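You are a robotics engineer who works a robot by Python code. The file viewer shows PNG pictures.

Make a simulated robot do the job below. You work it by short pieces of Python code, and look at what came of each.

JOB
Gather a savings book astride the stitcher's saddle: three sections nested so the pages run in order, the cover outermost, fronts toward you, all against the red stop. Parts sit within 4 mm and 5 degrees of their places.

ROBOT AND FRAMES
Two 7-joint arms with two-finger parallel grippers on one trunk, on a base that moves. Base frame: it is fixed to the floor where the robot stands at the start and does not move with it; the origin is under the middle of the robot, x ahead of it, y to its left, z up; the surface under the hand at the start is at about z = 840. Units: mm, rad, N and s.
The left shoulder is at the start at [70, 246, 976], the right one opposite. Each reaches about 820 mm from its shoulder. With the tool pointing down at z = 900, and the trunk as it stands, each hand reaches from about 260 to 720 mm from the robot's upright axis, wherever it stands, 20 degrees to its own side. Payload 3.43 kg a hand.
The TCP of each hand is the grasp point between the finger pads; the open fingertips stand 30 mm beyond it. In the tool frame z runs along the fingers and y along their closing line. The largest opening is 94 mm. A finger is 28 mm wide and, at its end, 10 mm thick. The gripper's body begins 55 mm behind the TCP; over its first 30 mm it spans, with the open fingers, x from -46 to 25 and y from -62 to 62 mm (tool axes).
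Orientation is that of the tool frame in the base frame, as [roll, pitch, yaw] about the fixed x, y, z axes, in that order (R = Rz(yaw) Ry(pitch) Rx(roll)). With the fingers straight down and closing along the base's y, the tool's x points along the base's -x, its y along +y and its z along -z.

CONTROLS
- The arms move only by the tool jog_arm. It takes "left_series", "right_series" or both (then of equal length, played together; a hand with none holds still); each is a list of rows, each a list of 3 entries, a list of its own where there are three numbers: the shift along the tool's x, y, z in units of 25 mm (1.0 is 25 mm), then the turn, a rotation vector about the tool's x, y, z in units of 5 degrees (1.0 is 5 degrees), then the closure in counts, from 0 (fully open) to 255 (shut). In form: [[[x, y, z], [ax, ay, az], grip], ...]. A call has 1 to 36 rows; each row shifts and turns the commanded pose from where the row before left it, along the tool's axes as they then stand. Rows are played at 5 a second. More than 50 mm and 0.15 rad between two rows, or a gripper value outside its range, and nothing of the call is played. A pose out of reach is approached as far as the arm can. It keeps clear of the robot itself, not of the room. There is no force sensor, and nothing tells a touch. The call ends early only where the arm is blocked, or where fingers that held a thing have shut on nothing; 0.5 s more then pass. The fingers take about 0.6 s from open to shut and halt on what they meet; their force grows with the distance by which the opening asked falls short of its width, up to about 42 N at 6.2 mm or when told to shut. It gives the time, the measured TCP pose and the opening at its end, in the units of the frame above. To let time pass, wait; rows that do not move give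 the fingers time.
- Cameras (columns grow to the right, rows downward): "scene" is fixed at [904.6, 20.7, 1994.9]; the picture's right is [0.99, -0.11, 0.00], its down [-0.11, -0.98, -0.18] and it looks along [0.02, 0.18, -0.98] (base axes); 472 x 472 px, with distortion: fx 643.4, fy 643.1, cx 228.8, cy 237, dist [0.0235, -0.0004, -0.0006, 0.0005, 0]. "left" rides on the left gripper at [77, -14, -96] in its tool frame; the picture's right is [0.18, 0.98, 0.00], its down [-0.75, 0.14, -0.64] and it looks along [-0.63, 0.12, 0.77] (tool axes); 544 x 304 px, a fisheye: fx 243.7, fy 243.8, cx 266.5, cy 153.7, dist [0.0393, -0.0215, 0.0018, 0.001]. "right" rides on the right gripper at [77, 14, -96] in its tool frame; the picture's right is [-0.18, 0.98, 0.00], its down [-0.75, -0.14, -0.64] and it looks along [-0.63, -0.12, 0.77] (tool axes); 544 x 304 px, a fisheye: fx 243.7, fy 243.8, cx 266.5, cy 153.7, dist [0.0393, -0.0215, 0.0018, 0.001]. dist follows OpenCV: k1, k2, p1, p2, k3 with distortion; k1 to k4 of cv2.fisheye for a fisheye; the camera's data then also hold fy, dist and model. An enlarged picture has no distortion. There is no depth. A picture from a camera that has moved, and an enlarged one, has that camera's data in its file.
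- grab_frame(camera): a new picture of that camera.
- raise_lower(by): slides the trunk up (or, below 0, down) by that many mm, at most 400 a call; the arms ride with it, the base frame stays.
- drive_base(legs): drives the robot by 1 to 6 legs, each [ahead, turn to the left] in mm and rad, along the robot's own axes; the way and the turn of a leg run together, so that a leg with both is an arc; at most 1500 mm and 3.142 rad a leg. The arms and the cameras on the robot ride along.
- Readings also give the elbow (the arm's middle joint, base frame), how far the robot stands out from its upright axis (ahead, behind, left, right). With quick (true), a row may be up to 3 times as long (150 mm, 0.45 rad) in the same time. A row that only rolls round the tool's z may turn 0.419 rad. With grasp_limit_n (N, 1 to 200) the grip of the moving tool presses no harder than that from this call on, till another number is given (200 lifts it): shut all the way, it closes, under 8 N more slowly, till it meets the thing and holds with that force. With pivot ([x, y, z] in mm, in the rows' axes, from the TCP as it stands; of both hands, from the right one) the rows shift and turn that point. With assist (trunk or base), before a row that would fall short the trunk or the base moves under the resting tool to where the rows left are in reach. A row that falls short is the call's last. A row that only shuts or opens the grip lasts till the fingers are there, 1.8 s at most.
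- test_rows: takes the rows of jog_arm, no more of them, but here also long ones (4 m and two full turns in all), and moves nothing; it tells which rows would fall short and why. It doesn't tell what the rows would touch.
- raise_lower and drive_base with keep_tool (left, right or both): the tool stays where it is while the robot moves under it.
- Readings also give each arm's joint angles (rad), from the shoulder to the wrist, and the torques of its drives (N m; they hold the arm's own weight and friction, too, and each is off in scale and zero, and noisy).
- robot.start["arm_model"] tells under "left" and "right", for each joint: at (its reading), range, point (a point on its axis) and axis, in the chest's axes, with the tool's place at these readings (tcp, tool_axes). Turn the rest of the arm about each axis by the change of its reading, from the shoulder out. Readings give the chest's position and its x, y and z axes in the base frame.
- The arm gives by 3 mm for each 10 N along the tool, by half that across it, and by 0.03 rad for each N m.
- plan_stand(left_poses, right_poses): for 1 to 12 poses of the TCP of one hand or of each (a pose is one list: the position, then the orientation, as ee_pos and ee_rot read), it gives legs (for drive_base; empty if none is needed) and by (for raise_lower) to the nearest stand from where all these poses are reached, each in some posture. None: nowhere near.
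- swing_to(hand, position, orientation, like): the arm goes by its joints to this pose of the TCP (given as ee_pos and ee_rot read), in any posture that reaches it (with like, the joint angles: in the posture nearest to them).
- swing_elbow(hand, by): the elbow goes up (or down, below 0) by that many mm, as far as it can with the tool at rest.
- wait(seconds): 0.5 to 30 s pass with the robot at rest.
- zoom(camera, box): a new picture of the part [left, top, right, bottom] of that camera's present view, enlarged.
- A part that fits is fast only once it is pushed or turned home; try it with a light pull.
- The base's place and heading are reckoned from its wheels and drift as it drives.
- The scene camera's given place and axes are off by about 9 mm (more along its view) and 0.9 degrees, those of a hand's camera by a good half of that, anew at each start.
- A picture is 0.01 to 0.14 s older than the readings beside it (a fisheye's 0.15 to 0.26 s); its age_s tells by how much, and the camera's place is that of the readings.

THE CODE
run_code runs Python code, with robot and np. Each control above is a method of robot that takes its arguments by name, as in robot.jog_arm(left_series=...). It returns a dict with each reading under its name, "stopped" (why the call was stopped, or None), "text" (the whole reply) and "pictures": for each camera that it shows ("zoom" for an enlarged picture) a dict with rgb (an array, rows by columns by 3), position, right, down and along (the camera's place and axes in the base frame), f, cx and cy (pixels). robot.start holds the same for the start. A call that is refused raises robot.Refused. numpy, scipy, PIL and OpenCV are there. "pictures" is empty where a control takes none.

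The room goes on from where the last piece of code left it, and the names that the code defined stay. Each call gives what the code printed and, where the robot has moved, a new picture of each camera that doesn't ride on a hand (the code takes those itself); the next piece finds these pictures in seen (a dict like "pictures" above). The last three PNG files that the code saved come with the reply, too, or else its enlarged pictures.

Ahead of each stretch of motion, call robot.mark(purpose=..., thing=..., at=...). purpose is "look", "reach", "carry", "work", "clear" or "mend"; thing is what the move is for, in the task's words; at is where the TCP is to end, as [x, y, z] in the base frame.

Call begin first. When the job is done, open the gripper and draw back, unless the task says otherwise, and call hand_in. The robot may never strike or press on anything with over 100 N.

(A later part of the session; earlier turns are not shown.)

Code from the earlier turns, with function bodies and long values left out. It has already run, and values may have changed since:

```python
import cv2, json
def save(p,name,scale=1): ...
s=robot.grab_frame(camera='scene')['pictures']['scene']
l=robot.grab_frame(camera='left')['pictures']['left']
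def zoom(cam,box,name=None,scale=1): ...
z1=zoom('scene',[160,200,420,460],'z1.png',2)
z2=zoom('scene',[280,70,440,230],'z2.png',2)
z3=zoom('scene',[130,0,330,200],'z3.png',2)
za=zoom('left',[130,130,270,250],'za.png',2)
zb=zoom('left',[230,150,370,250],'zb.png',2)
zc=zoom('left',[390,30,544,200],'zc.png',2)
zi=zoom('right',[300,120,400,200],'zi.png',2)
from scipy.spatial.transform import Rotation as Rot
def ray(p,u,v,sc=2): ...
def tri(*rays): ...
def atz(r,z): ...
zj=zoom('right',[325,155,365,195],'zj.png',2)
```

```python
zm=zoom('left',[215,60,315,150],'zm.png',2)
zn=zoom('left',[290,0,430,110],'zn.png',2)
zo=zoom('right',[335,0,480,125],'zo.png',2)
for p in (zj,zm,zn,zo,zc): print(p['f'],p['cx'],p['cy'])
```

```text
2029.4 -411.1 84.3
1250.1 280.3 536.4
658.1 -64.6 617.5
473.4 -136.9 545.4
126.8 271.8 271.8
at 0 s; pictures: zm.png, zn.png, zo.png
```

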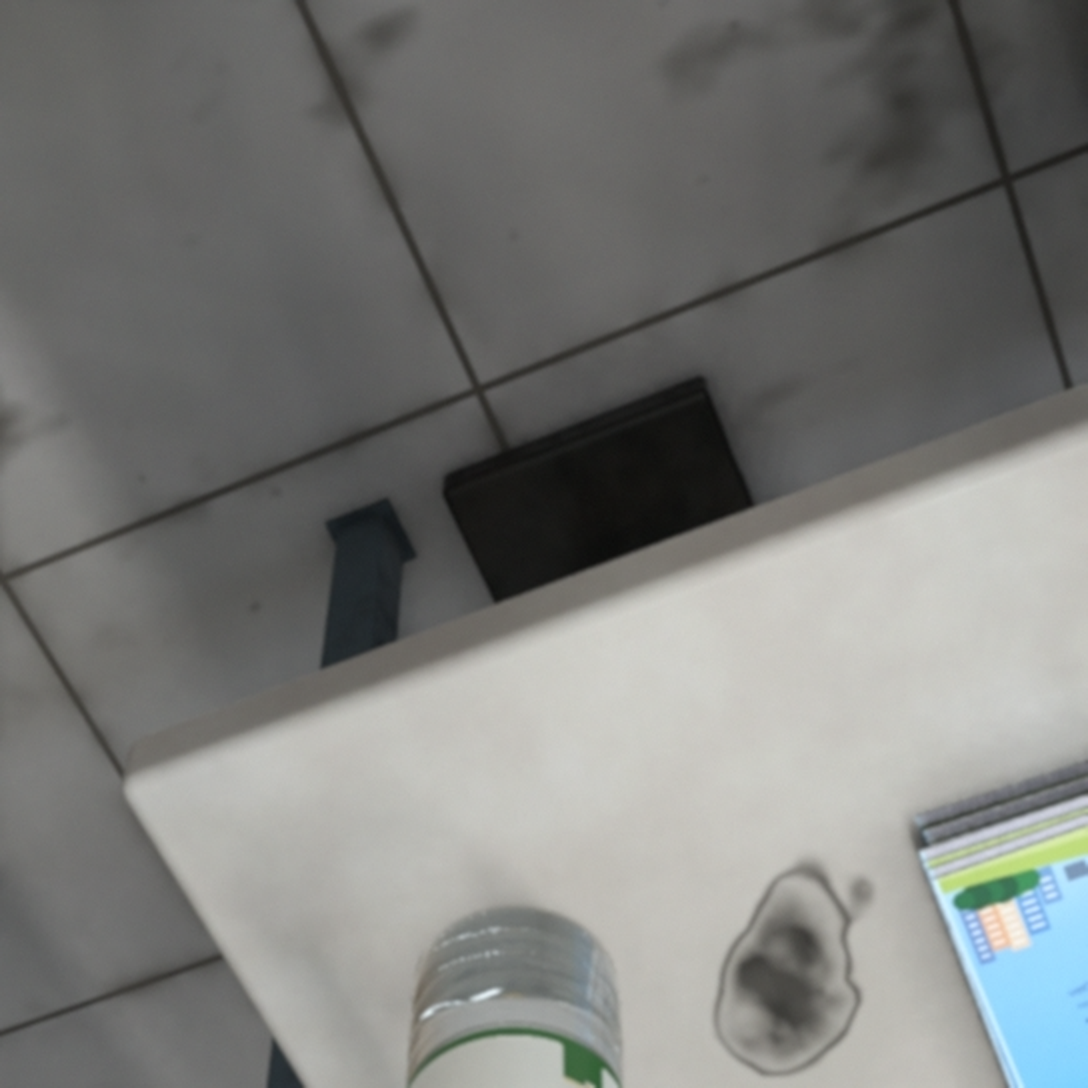

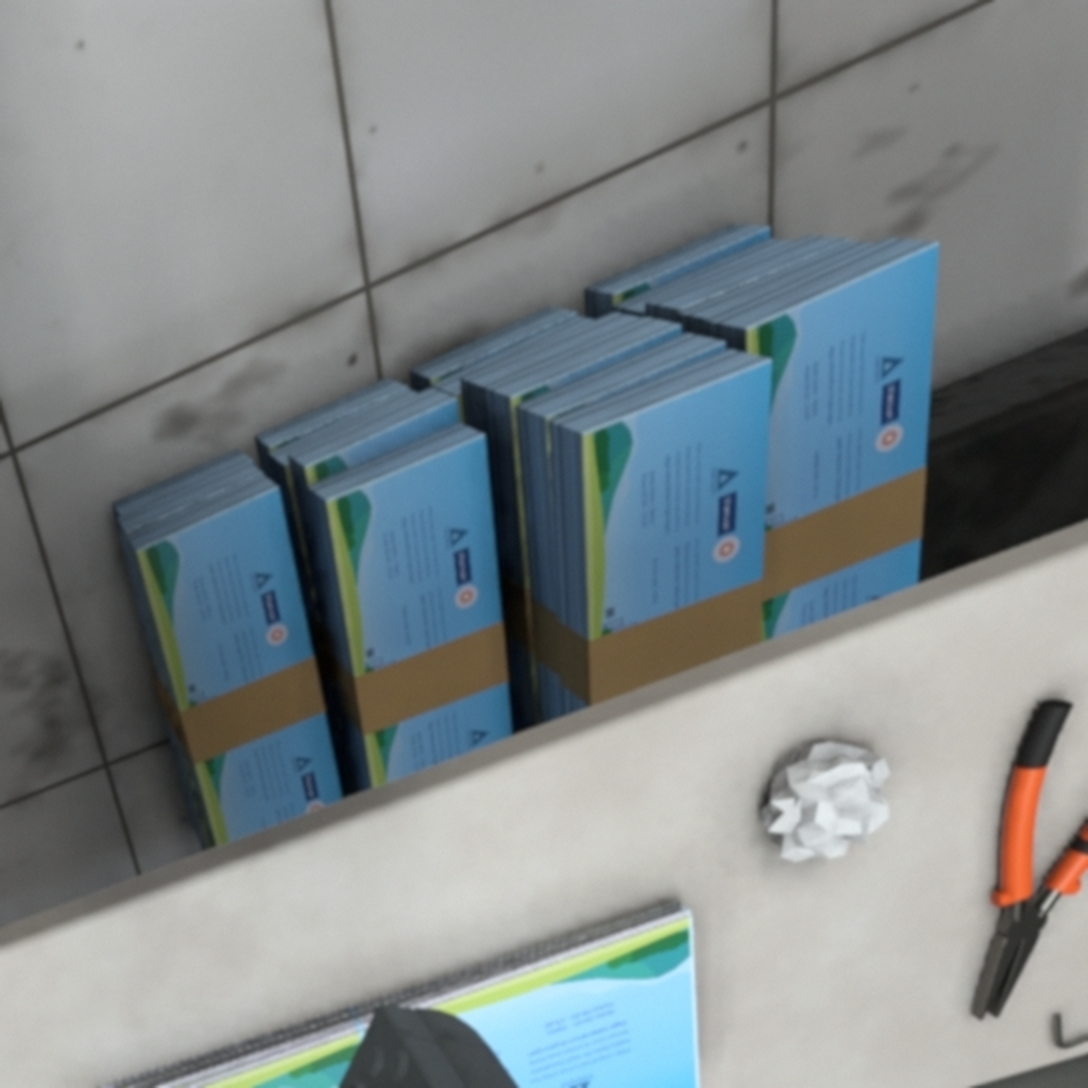

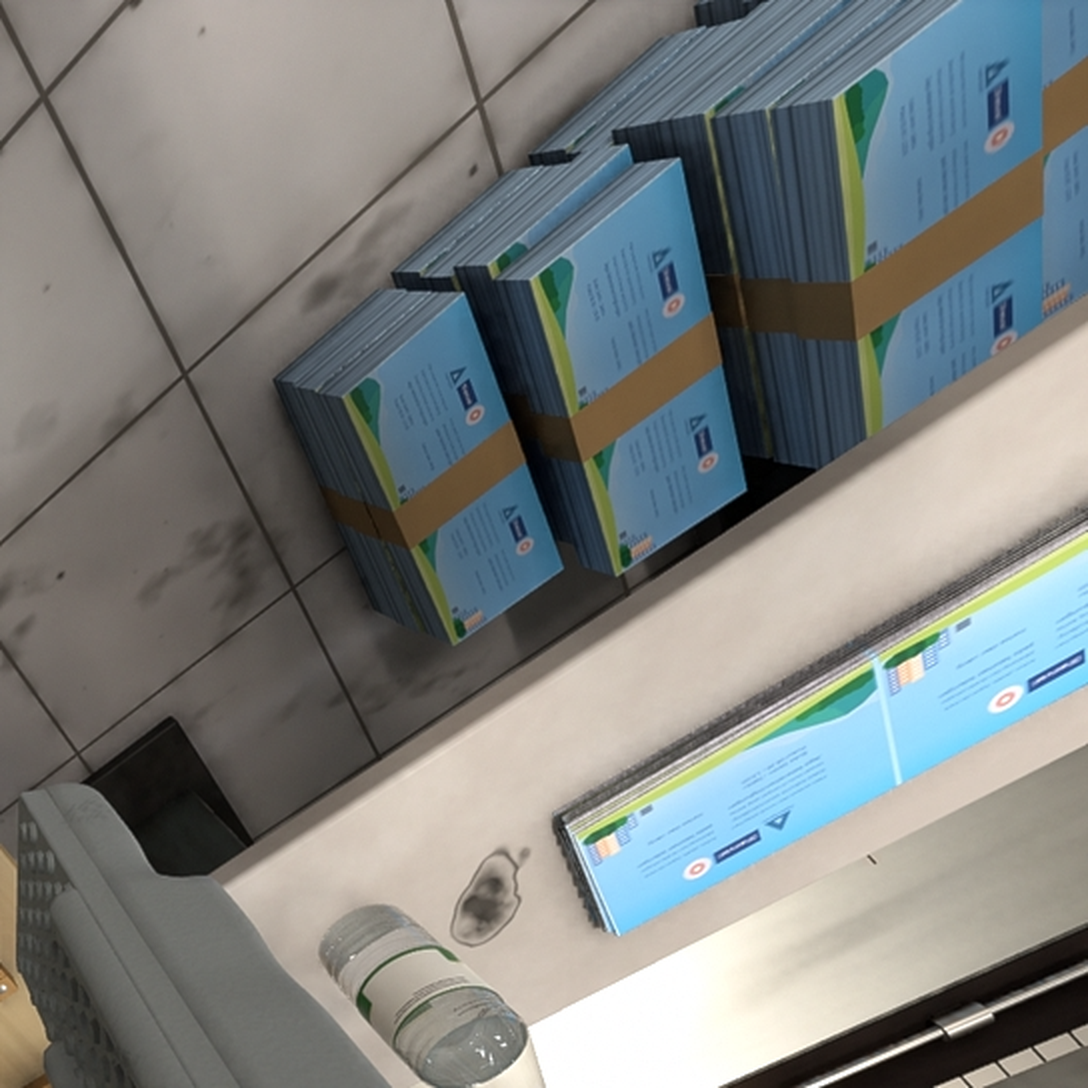

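```python
a=atz(ray(z3,420,0),764); b=atz(ray(z2,606,686),764); d=a-b
print(a,b,np.degrees(np.arctan2(d[1],d[0]))-90)
a=atz(ray(z1,68,573),965); b=atz(ray(z1,639,105),965); d=b-a
print(a,b,np.linalg.norm(d),np.degrees(np.arctan2(d[1],d[0])))
TH=np.radians(33)
def RM(th): return Rot.from_euler('z',th).as_matrix()
def room(p): return RM(TH).T@np.array(p,float)
def base(p): return RM(TH)@np.array(p,float)
for n,r_,z in [('foot1',ray(zm,445,478),0),('foot2',ray(zm,703,377),0),('benchleg',ray(zm,388,497),0),('bund1',ray(zn,113,503),0),('bund1r',ray(zo,274,380),0),('bund2',ray(zn,256,438),0),('bund3',ray(zn,410,372),0),('bund4',ray(zn,755,225),0),
  ('base',ray(s,24,685),250),('base',ray(s,28,838),250),('bench edge',ray(s,30,925),840),('bench cor',ray(z1,611,29),840),('table',ray(s,372,578),693),('table',ray(s,590,402),693),('table',ray(s,0,125),693),('bin',ray(l,380,125),0),('bin',ray(l,350,102),0)]:
    print(n,atz(r_,z),room(atz(r_,z)))
for n,a,b in [('b1top',ray(zn,137,550),ray(zo,342,397)),('b2top',ray(zn,327,500),ray(zo,530,279)),('b3top',ray(zn,584,434),ray(zo,835,98)),('tile',ray(zn,12,453),ray(zo,185,372)),('tile',ray(zn,368,286),ray(zo,478,103)),('tile',ray(zm,478,390),ray(zo,79,752))]:
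    X,e=tri(a,b);print(n,room(X),e)
for u,v in [(518,262),(435,240),(580,205),(605,80),(385,130)]:
    print(atz(ray(zc,u,v),280))
for nm,(a,b) in dict(white=((68,573),(639,105)),blue=((106,652),(704,159)),yellow=((149,738),(773,219)),pink=((228,820),(880,271))).items():
    ra,rb=ray(z1,*a),ray(z1,*b)
    L=np.linalg.norm(atz(ra,1000)-atz(rb,1000)); z=1994.9-994.9*297/L
    print(nm,z,room(atz(ra,z)),room(atz(rb,z)))
```

```text
[962.3 749.5 764. ] [1241.2  316.3  764. ] 32.77541143474923
[825.8  27.4 965. ] [1099.7  205.5  965. ] 326.7508432412287 33.03255430456436
foot1 [1057.3  251.7    0. ] [1023.8 -364.8    0. ]
foot2 [970.1 383.9   0. ] [1022.7 -206.4    0. ]
benchleg [1075.2  221.1    0. ] [1022.2 -400.2    0. ]
bund1 [605.1 454.6   0. ] [755.   51.7   0. ]
bund1r [594.  455.4   0. ] [746.2  58.5   0. ]
bund2 [534.  561.6   0. ] [753.7 180.2   0. ]
bund3 [464.3 671.7   0. ] [755.2 310.4   0. ]
bund4 [321.6 898.2   0. ] [758.9 578.1   0. ]
base [332.3 120.1 250. ] [344.1 -80.3 250. ]
base [329.  -77.8 250. ] [ 233.5 -244.4  250. ]
bench edge [ 522.2 -116.3  840. ] [ 374.6 -382.   840. ]
bench cor [1114.7  268.3  840. ] [1081.  -382.1  840. ]
table [832.2 164.  693. ] [ 787.2 -315.7  693. ]
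table [1074.9  322.3  693. ] [1077.  -315.1  693. ]
table [480.2 694.8 693. ] [781.2 321.2 693. ]
bin [ 896.4 -155.2    0. ] [ 667.2 -618.4    0. ]
bin [ 835.7 -247.4    0. ] [ 566.1 -662.6    0. ]
b1top [750.1  49.6 166.4] [4.9 4.9]
b2top [757.7 184.8 217. ] [4.4 4.4]
b3top [752.7 324.  323.6] [3.3 3.3]
tile [674.4 -16.3  13.5] [7.5 7.5]
tile [677.8 290.4  -4.3] [5.1 5.1]
tile [ 962.8 -316.1   24. ] [9.3 9.3]
[263.3  97.5 280. ]
[ 264.5 -125.1  280. ]
[137.8 239.9 280. ]
[-28.9 247.4 280. ]
[ 118.  -221.9  280. ]
white 1058.7729590846714 [ 713.2 -431.2 1058.8] [1010.2 -431.  1058.8]
blue 1098.4380043654019 [ 708.6 -464.9 1098.4] [1005.6 -465.1 1098.4]
yellow 1133.909901048757 [ 704.2 -498.5 1133.9] [1001.2 -498.7 1133.9]
pink 1171.994848205452 [ 711.  -535.4 1172. ] [1008.  -535.5 1172. ]
at 0 s; pictures: none, as the robot has not moved
```

```python
AM=robot.start['arm_model']
def fk(hand,q):
    m=AM[hand];R=np.eye(3);t=np.zeros(3);pts=[]
    for i in range(7):
        ax=np.array(m['axis'][i]);ax=ax/np.linalg.norm(ax);p=np.array(m['point'][i])
        pts.append(R@p+t)
        Ri=Rot.from_rotvec(ax*(q[i]-m['at'][i])).as_matrix()
        t=R@(p-Ri@p)+t;R=R@Ri
    return R@np.array(m['tcp'])+t,R@np.array(m['tool_axes']).T,pts
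for h in ('left','right'):
    P=np.array(AM[h]['point']);q=np.array(AM[h]['at'])
    for q4 in (0.035,0.3,0.6,1.0,1.5,2.5):
        q[3]=q4;_,_,pts=fk(h,q);print(h,q4,np.linalg.norm(pts[5]-pts[1]).round(),end='; ')
    print()
def Rdown(xdeg):
    x=np.array([np.cos(np.radians(xdeg)),np.sin(np.radians(xdeg)),0]);z=np.array([0,0,-1.]);return np.stack([x,np.cross(z,x),z],1)
def pose(st,h): return np.array(st[h+'_ee_pos'],float),Rot.from_euler('xyz',st[h+'_ee_rot']).as_matrix()
def row(p0,R0,p1,R1,g):
    return [list(map(float,R0.T@(p1-p0)/25)),list(map(float,np.degrees(Rot.from_matrix(R0.T@R1).as_rotvec())/5)),int(g)]
st=robot.start
def trial(uv,hd,lift,xd,h='left'):
    c=base([uv[0],uv[1],lift]);Rr=RM(np.radians(hd))
    W=[((865,-500,1150),xd),((865,-541,1110),xd),((865,-541,1180),xd),((1050,-300,1150),xd+45),((1220,-85,1000),xd+90),((1258,-85,925),xd+90),((1240,-85,840),xd+90),((1240,-85,950),xd+90),((1050,-300,1100),xd+45),((865,-428,985),xd)]
    p,R=pose(st,h);rows=[]
    for w,x in W:
        p1=Rr.T@(base(w)-c);R1=Rr.T@Rdown(x);rows.append(row(p,R,p1,R1,0));p,R=p1,R1
    return robot.test_rows(**{h+'_series':rows})
for hd in (-15,-25):
  for lift in (100,200):
    for xd in (213,33):
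        t=trial((470,-70),hd,lift,xd);print(hd,lift,xd,t['text'])
```

```text
left 0.035 625.0; left 0.3 626.0; left 0.6 614.0; left 1.0 576.0; left 1.5 498.0; left 2.5 257.0; 
right 0.035 625.0; right 0.3 626.0; right 0.6 614.0; right 1.0 576.0; right 1.5 498.0; right 2.5 257.0; 
-15 100 213 left hand would fall short: row 2, 3, 4 (row 2: the arm is stretched; short by 48.0 mm and 0.0 rad; another posture of the arm reaches the last pose; with assist the robot looks for a place from which the rows are in reach)
-15 100 33 left hand would fall short: row 2, 3, 4 (row 2: the arm is stretched; short by 54.0 mm and 0.0 rad; another posture of the arm reaches the last pose; with assist the robot looks for a place from which the rows are in reach)
-15 200 213 left hand would fall short: row 3 (row 3: the arm would meet the robot's body; short by 39.0 mm and 0.0 rad; another posture of the arm reaches the last pose; with assist the robot looks for a place from which the rows are in reach)
-15 200 33 left hand would fall short: row 3 (row 3: the arm is stretched; short by 32.0 mm and 0.0 rad; another posture of the arm reaches the last pose; with assist the robot looks for a place from which the rows are in reach)
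-25 100 213 left hand would fall short: row 3, 5, 6, 9 (row 3: the arm is stretched; short by 13.0 mm and 0.0 rad; another posture of the arm reaches the last pose; with assist the robot looks for a place from which the rows are in reach)
-25 100 33 left hand would fall short: row 3 (row 3: the arm is stretched; short by 13.0 mm and 0.0 rad; another posture of the arm reaches the last pose; with assist the robot looks for a place from which the rows are in reach)
-25 200 213 every row is in reach
-25 200 33 every row is in reach
at 0 s; pictures: scene
```

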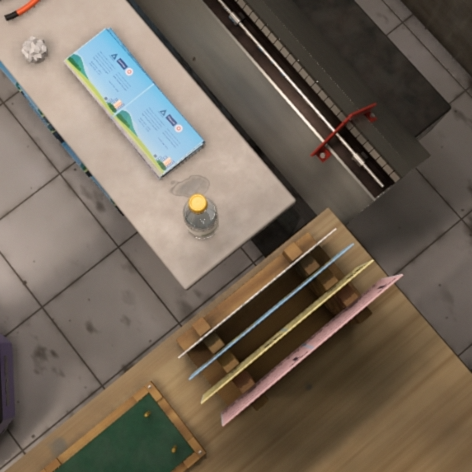

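```python
for uv in ((465,-80),(450,-80)):
 for hd in (-22,-28):
  for lift in (170,200,230):
    for xd in (213,228):
        t=trial(uv,hd,lift,xd);print(uv,hd,lift,xd,t['text'][:130])
def sim_legs(legs,x=2.5,y=-1.5,h=0.006):
    out=[]
    for a,t in legs:
        for k in range(20):
            h+=t/40;x+=a/20*np.cos(h);y+=a/20*np.sin(h);h+=t/40;out.append((x,y,h))
    return np.array(out)
from scipy.optimize import least_squares
tg=base([465,-80,0]);hT=np.radians(-25)
def mk(x): return [[70,x[0]],[x[1],0.0],[110,hT-0.006-x[0]]]
sol=least_squares(lambda x:sim_legs(mk(x))[-1,:2]-tg[:2],[0.5,300]);legs=mk(sol.x);print(legs)
for p in sim_legs(legs)[4::5]:
    print(room([p[0],p[1],0]),round(np.degrees(p[2])),room(np.array([p[0],p[1],0])+RM(p[2])@[490,-142,0]))
```

```text
(465, -80) -22 170 213 every row is in reach
(465, -80) -22 170 228 every row is in reach
(465, -80) -22 200 213 every row is in reach
(465, -80) -22 200 228 every row is in reach
(465, -80) -22 230 213 every row is in reach
(465, -80) -22 230 228 every row is in reach
(465, -80) -28 170 213 every row is in reach
(465, -80) -28 170 228 every row is in reach
(465, -80) -28 200 213 every row is in reach
(465, -80) -28 200 228 every row is in reach
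(465, -80) -28 230 213 every row is in reach
(465, -80) -28 230 228 every row is in reach
(450, -80) -22 170 213 every row is in reach
(450, -80) -22 170 228 every row is in reach
(450, -80) -22 200 213 every row is in reach
(450, -80) -22 200 228 every row is in reach
(450, -80) -22 230 213 every row is in reach
(450, -80) -22 230 228 every row is in reach
(450, -80) -28 170 213 every row is in reach
(450, -80) -28 170 228 every row is in reach
(450, -80) -28 200 213 every row is in reach
(450, -80) -28 200 228 every row is in reach
(450, -80) -28 230 213 every row is in reach
(450, -80) -28 230 228 every row is in reach
[[70, np.float64(0.5523275979498676)], [np.float64(305.7676287192768), 0.0], [110, np.float64(-0.99465991094845)]]
[ 16.6 -11.    0. ] 8 [ 402.2 -345.1    0. ]
[ 33.  -17.2   0. ] 16 [ 460.8 -295.     0. ]
[ 50.  -21.1   0. ] 24 [ 512.1 -237.4    0. ]
[ 67.4 -22.6   0. ] 32 [ 554.9 -173.3    0. ]
[143.9 -24.    0. ] 32 [ 631.3 -174.6    0. ]
[220.3 -25.3   0. ] 32 [ 707.7 -175.9    0. ]
[296.7 -26.7   0. ] 32 [ 784.1 -177.3    0. ]
[373.2 -28.    0. ] 32 [ 860.6 -178.6    0. ]
[400.3 -31.9   0. ] 18 [ 835.7 -297.8    0. ]
[425.7 -42.4   0. ] 3 [ 782.2 -407.3    0. ]
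[447.7 -58.7   0. ] -11 [ 703.4 -500.1    0. ]
[465. -80.   0.] -25 [ 604.2 -570.8    0. ]
at 0 s; pictures: scene
```

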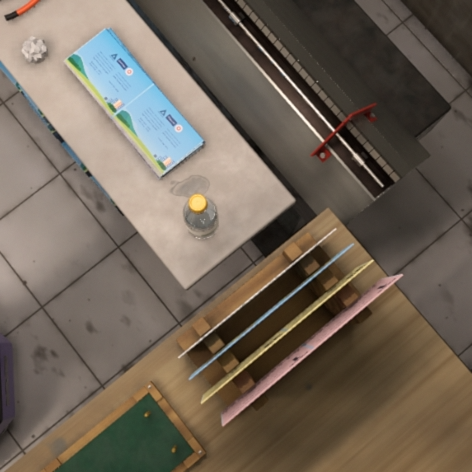

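```python
SM=[]
for x0 in range(0,400,66):
    for y0 in range(0,400,66):
        x=min(x0,392);y=min(y0,392)
        SM.append(zoom('scene',[x,y,x+80,y+80]))
print(len(SM))
ST0=robot.start
tg=base([455,-78,0]);hT=np.radians(-24)
sol=least_squares(lambda x:sim_legs(mk(x))[-1,:2]-tg[:2],[0.5,300]);legs=[[float(a),float(b)] for a,b in mk(sol.x)];print(legs)
endL=tg+RM(hT)@[470,211,1407]
robot.mark(purpose='reach',thing='the sections in the rack',at=[float(v) for v in endL])
st=robot.raise_lower(by=180)
st=robot.drive_base(legs=legs[:2]);print(st['text'])
ST1=st
l1=robot.grab_frame(camera='left')['pictures']['left'];r1=robot.grab_frame(camera='right')['pictures']['right']
save(l1,'l.png',2);save(r1,'r.png',2)
```

```text
49
[[70.0, 0.5551808278218271], [295.09700893598455, 0.0], [110.0, -0.9800598483004662]]
time: 7.1
left_ee_pos: [597.7, 611.3, 1408.3]
left_ee_rot: [3.141, 0.0, -2.57]
left_width: 93.9
left_joint angles: [2.827, 0.037, 0.227, 0.808, 1.08, -2.754, 1.349]
left_joint torques: [11.0, -0.53, -0.48, -6.19, -0.05, 0.16, 0.01]
left_elbow: [336.9, 492.0, 1420.0]
right_ee_pos: [804.0, 325.0, 1396.0]
right_ee_rot: [-3.141, -0.001, -2.568]
right_width: 93.9
right_joint angles: [2.705, -0.047, 0.375, 0.665, 1.115, -2.808, 1.545]
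right_joint torques: [12.19, 2.4, 0.62, -6.72, -0.2, 0.06, -0.08]
right_elbow: [620.0, 110.0, 1404.5]
trunk travel left (down, up): [-736.0, 104.0]
robot x, y, heading: [319.2, 178.6, 0.575]
stands out: [535.0, 272.0, 309.0, 309.0]
chest position: [315.4, 179.2, 1155.2]
chest axes: [[0.8403, 0.5421, 0.0007], [-0.5421, 0.8403, 0.0], [-0.0006, -0.0004, 1.0]]
at 7 s; pictures: scene, l.png, r.png
```

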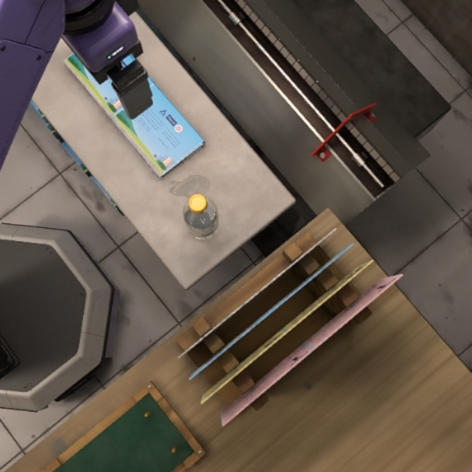

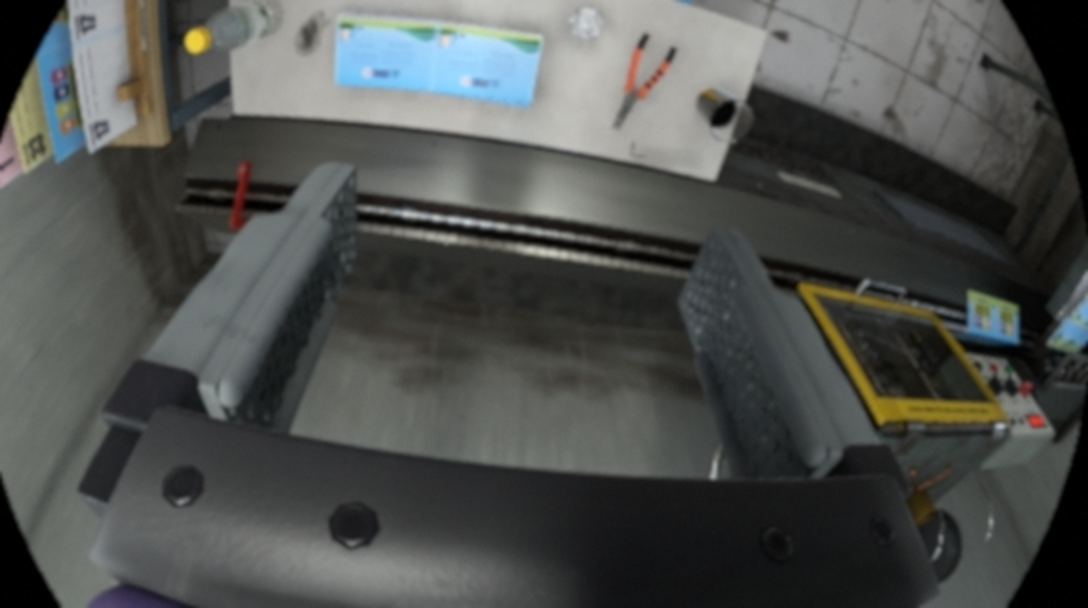

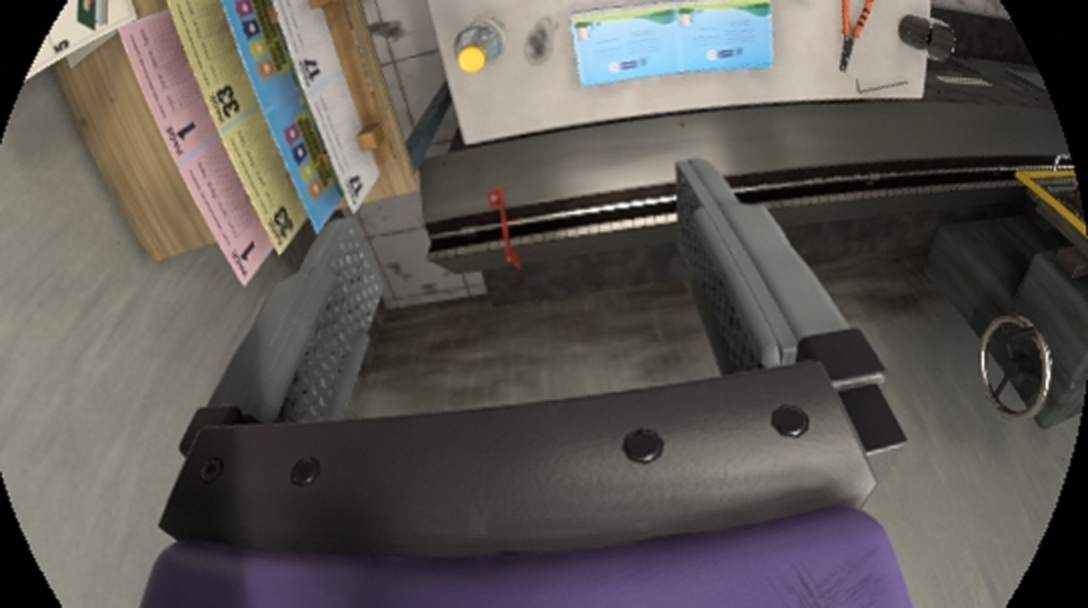

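```python
r1a=zoom('right',[205,80,270,145],'r1a.png',2)
r1b=zoom('right',[110,70,215,150],'r1b.png',2)
r1c=zoom('right',[270,70,345,135],'r1c.png',2)
```

```text
at 7 s; pictures: r1a.png, r1b.png, r1c.png
```

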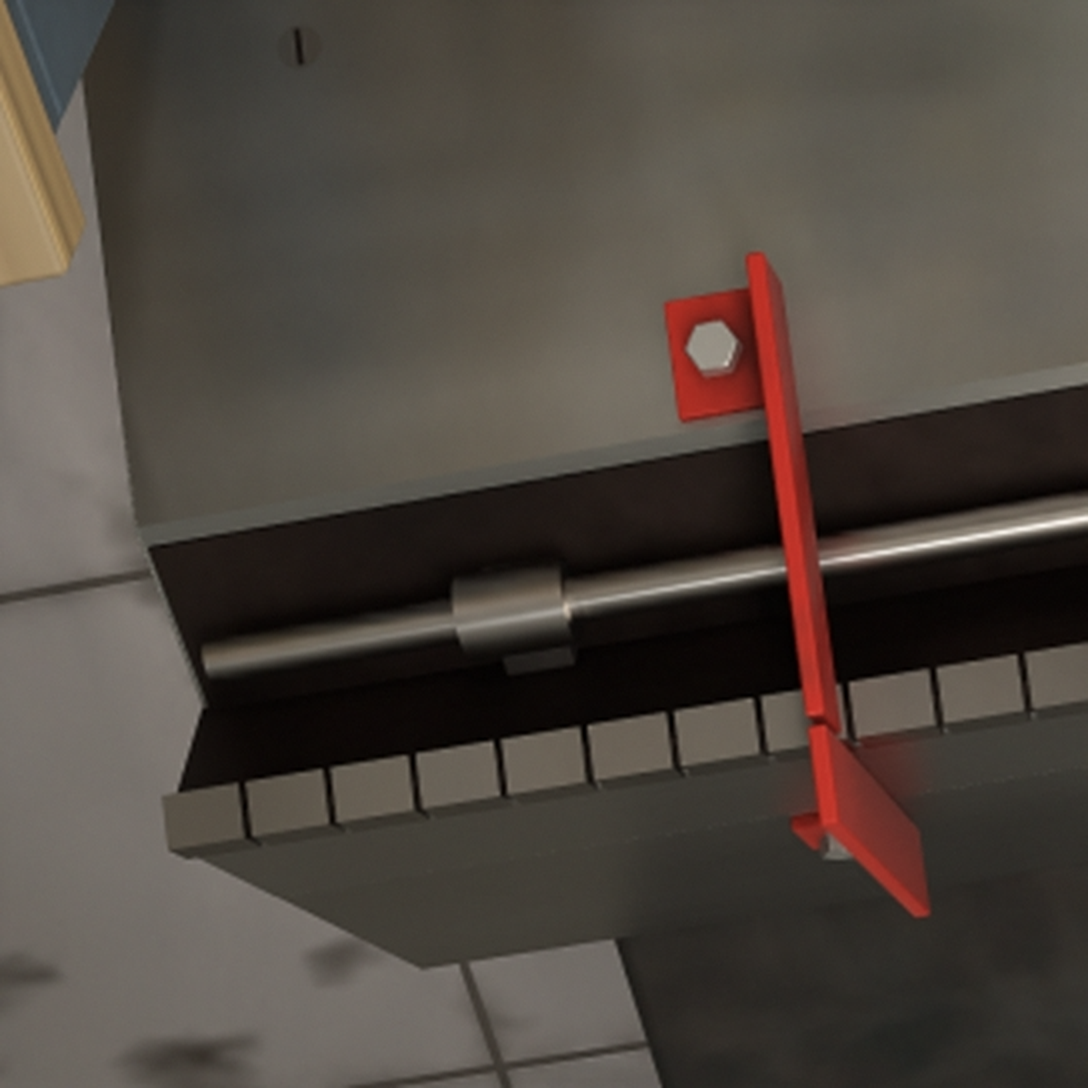

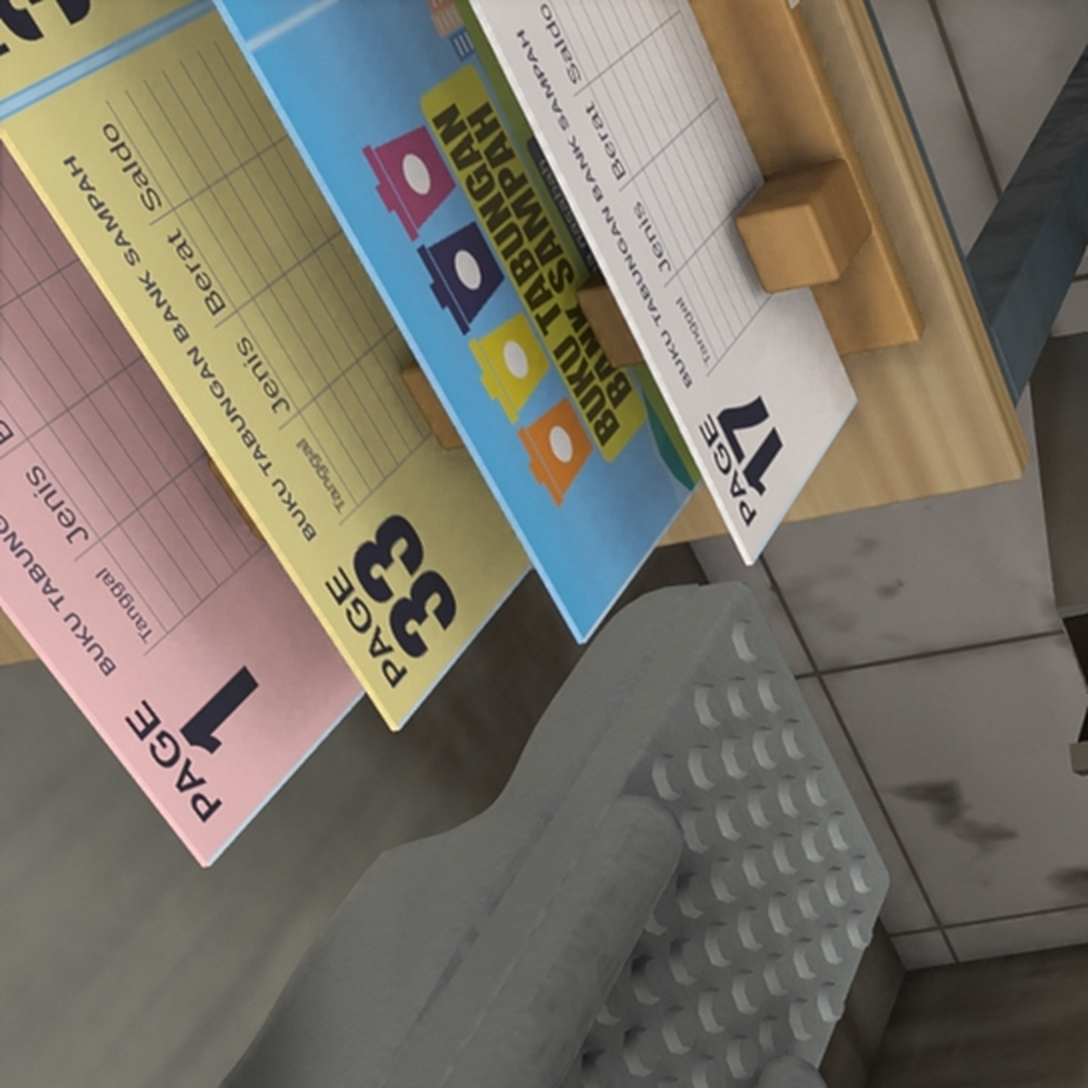

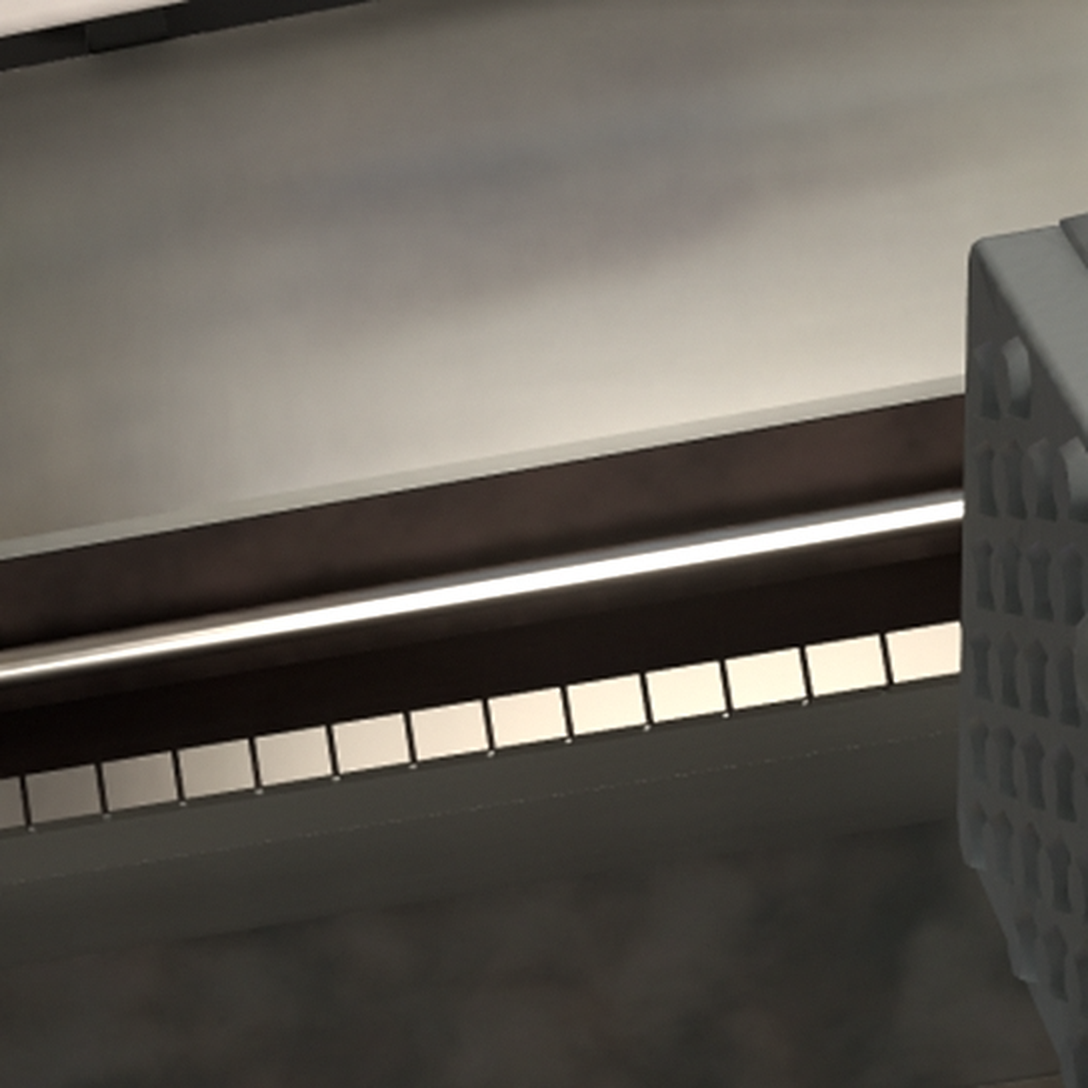

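```python
l1a=zoom('left',[85,65,140,120],'l1a.png',2)
l1b=zoom('left',[15,35,90,90],'l1b.png',2)
s1a=zoom('scene',[80,30,180,130],'s1a.png',2)
```

```text
at 7 s; pictures: l1a.png, l1b.png, s1a.png
```

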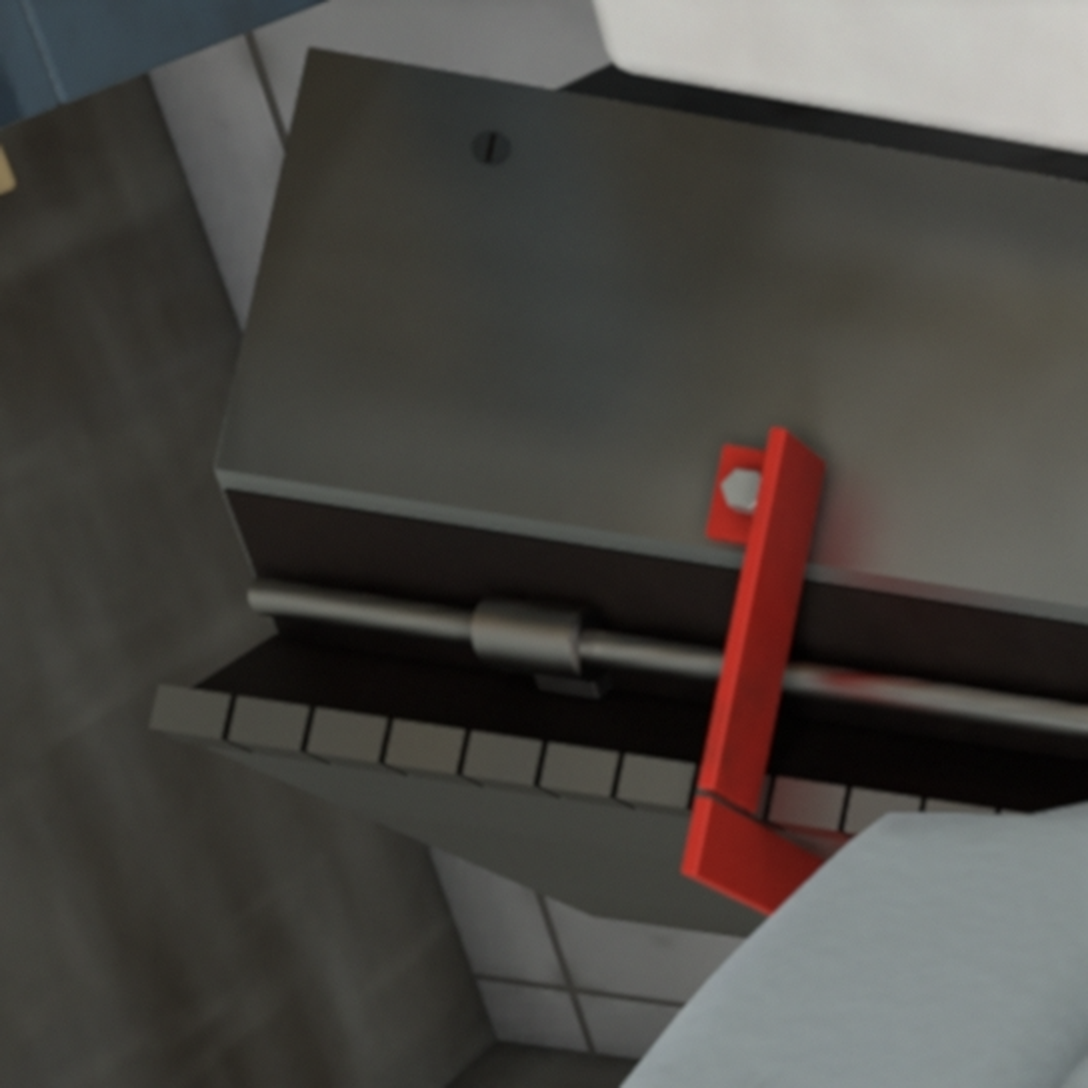

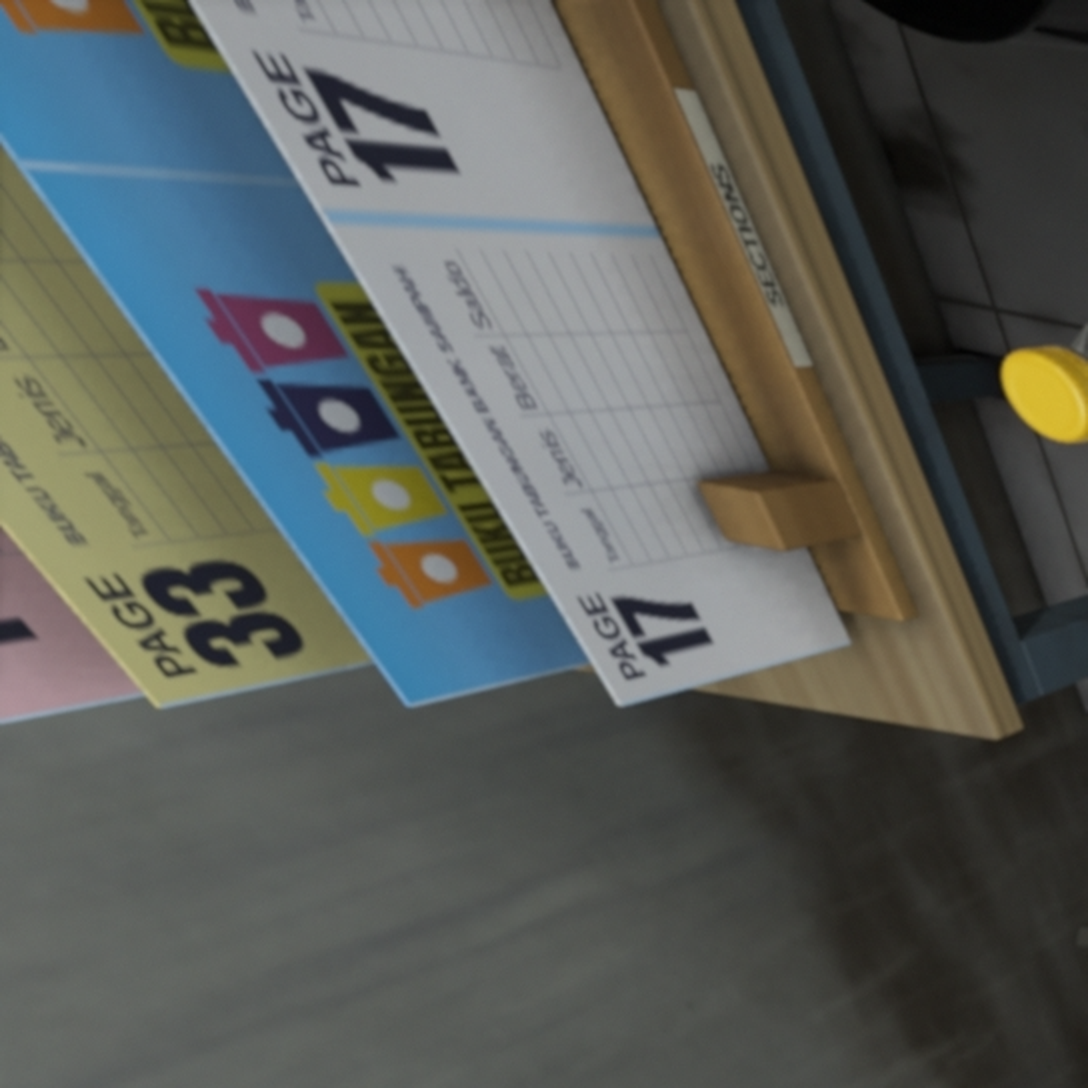

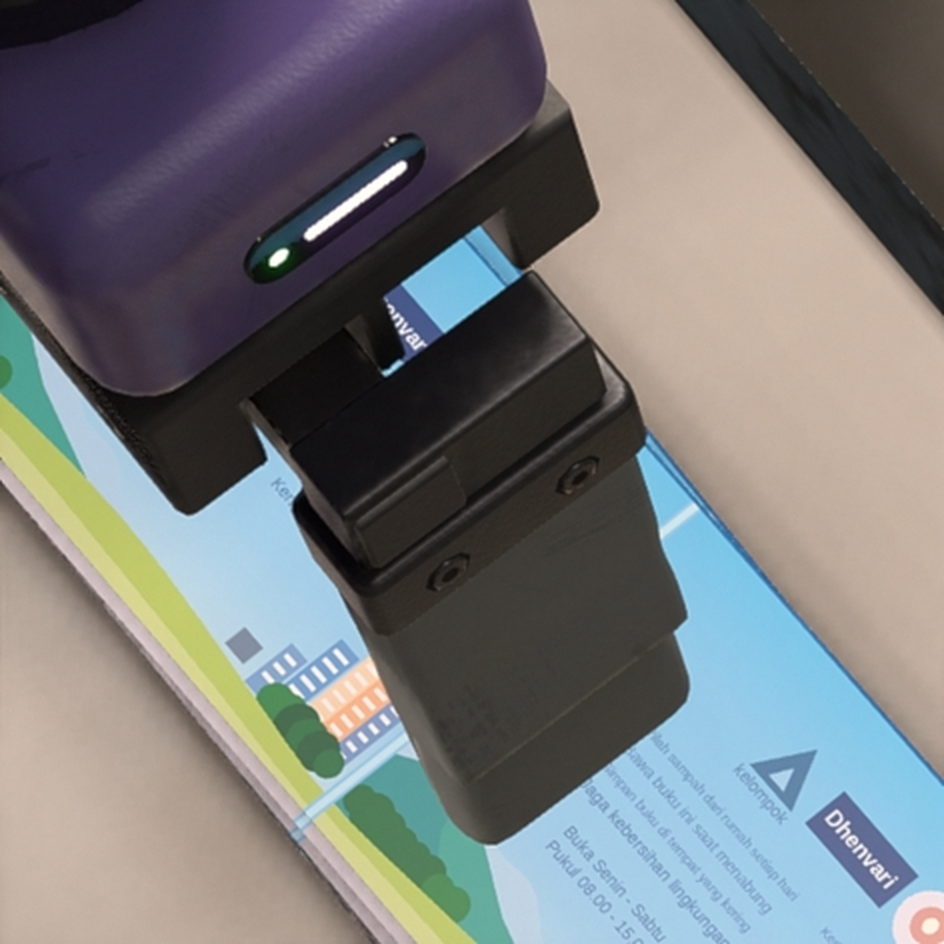

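```python
st=robot.drive_base(legs=[[112,-0.985]]);print(st['text'])
ST2=st
def pics():
    l=robot.grab_frame(camera='left')['pictures']['left'];r=robot.grab_frame(camera='right')['pictures']['right']
    save(l,'l.png',2);save(r,'r.png',2);return l,r
l2,r2=pics()
```

```text
time: 10.4
left_ee_pos: [941.6, 204.9, 1406.5]
left_ee_rot: [-3.141, -0.001, 2.756]
left_width: 93.9
left_joint angles: [2.829, 0.037, 0.225, 0.81, 1.079, -2.751, 1.347]
left_joint torques: [10.75, -0.62, -0.48, -6.59, 0.11, -0.05, 0.04]
left_elbow: [693.0, 351.8, 1419.9]
right_ee_pos: [825.0, -128.4, 1395.3]
right_ee_rot: [3.141, 0.002, 2.754]
right_width: 93.9
right_joint angles: [2.707, -0.047, 0.374, 0.67, 1.11, -2.801, 1.539]
right_joint torques: [12.27, 2.7, 0.83, -7.02, -0.12, 0.01, -0.01]
right_elbow: [544.4, -97.9, 1407.1]
trunk travel left (down, up): [-736.0, 104.0]
robot x, y, heading: [424.5, 189.1, -0.386]
stands out: [536.0, 272.0, 309.0, 309.0]
chest position: [425.8, 189.0, 1155.5]
chest axes: [[0.9257, -0.3783, -0.0004], [0.3783, 0.9257, 0.0003], [0.0003, -0.0004, 1.0]]
at 10 s; pictures: scene, l.png, r.png
```

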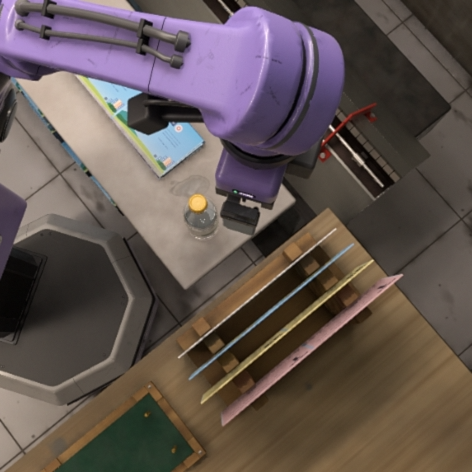

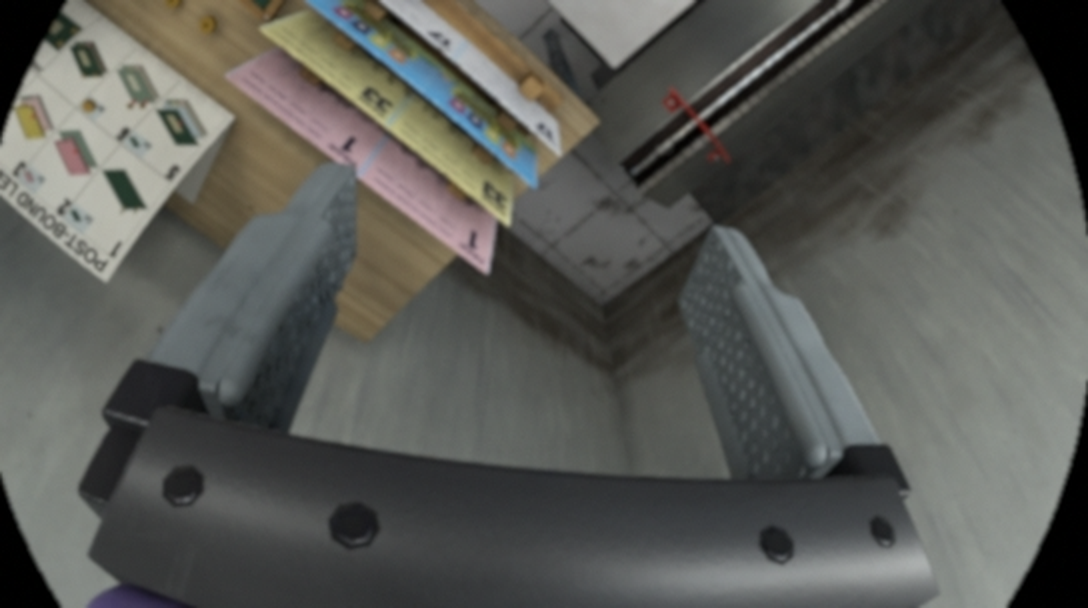

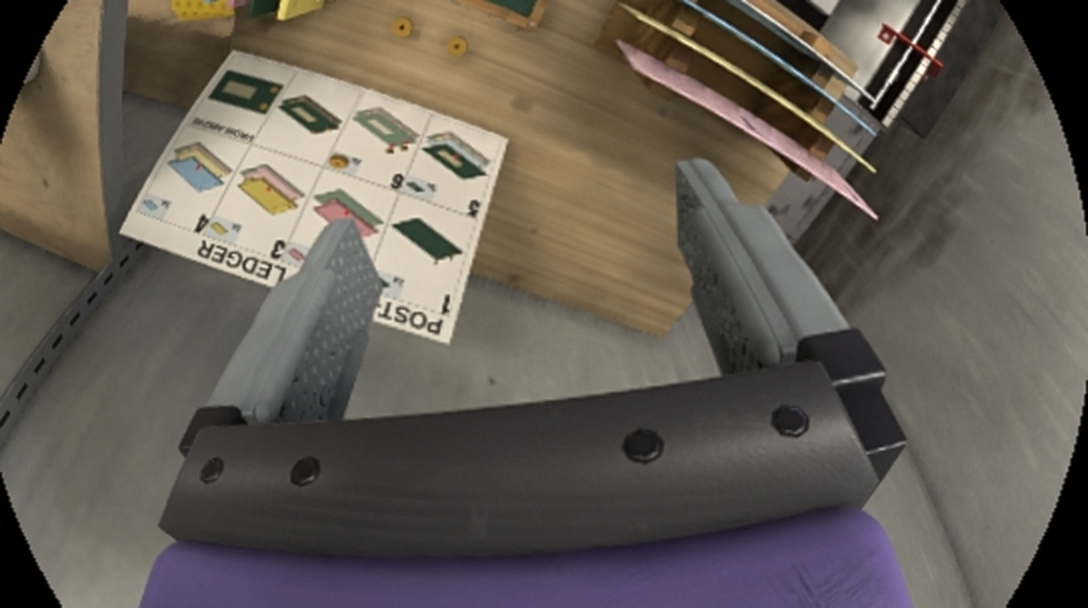

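```python
l2a=zoom('left',[305,30,375,100],'l2a.png',2)
l2b=zoom('left',[225,55,305,140],'l2b.png',2)
l2c=zoom('left',[105,0,205,95],'l2c.png',2)
```

```text
at 10 s; pictures: l2a.png, l2b.png, l2c.png
```

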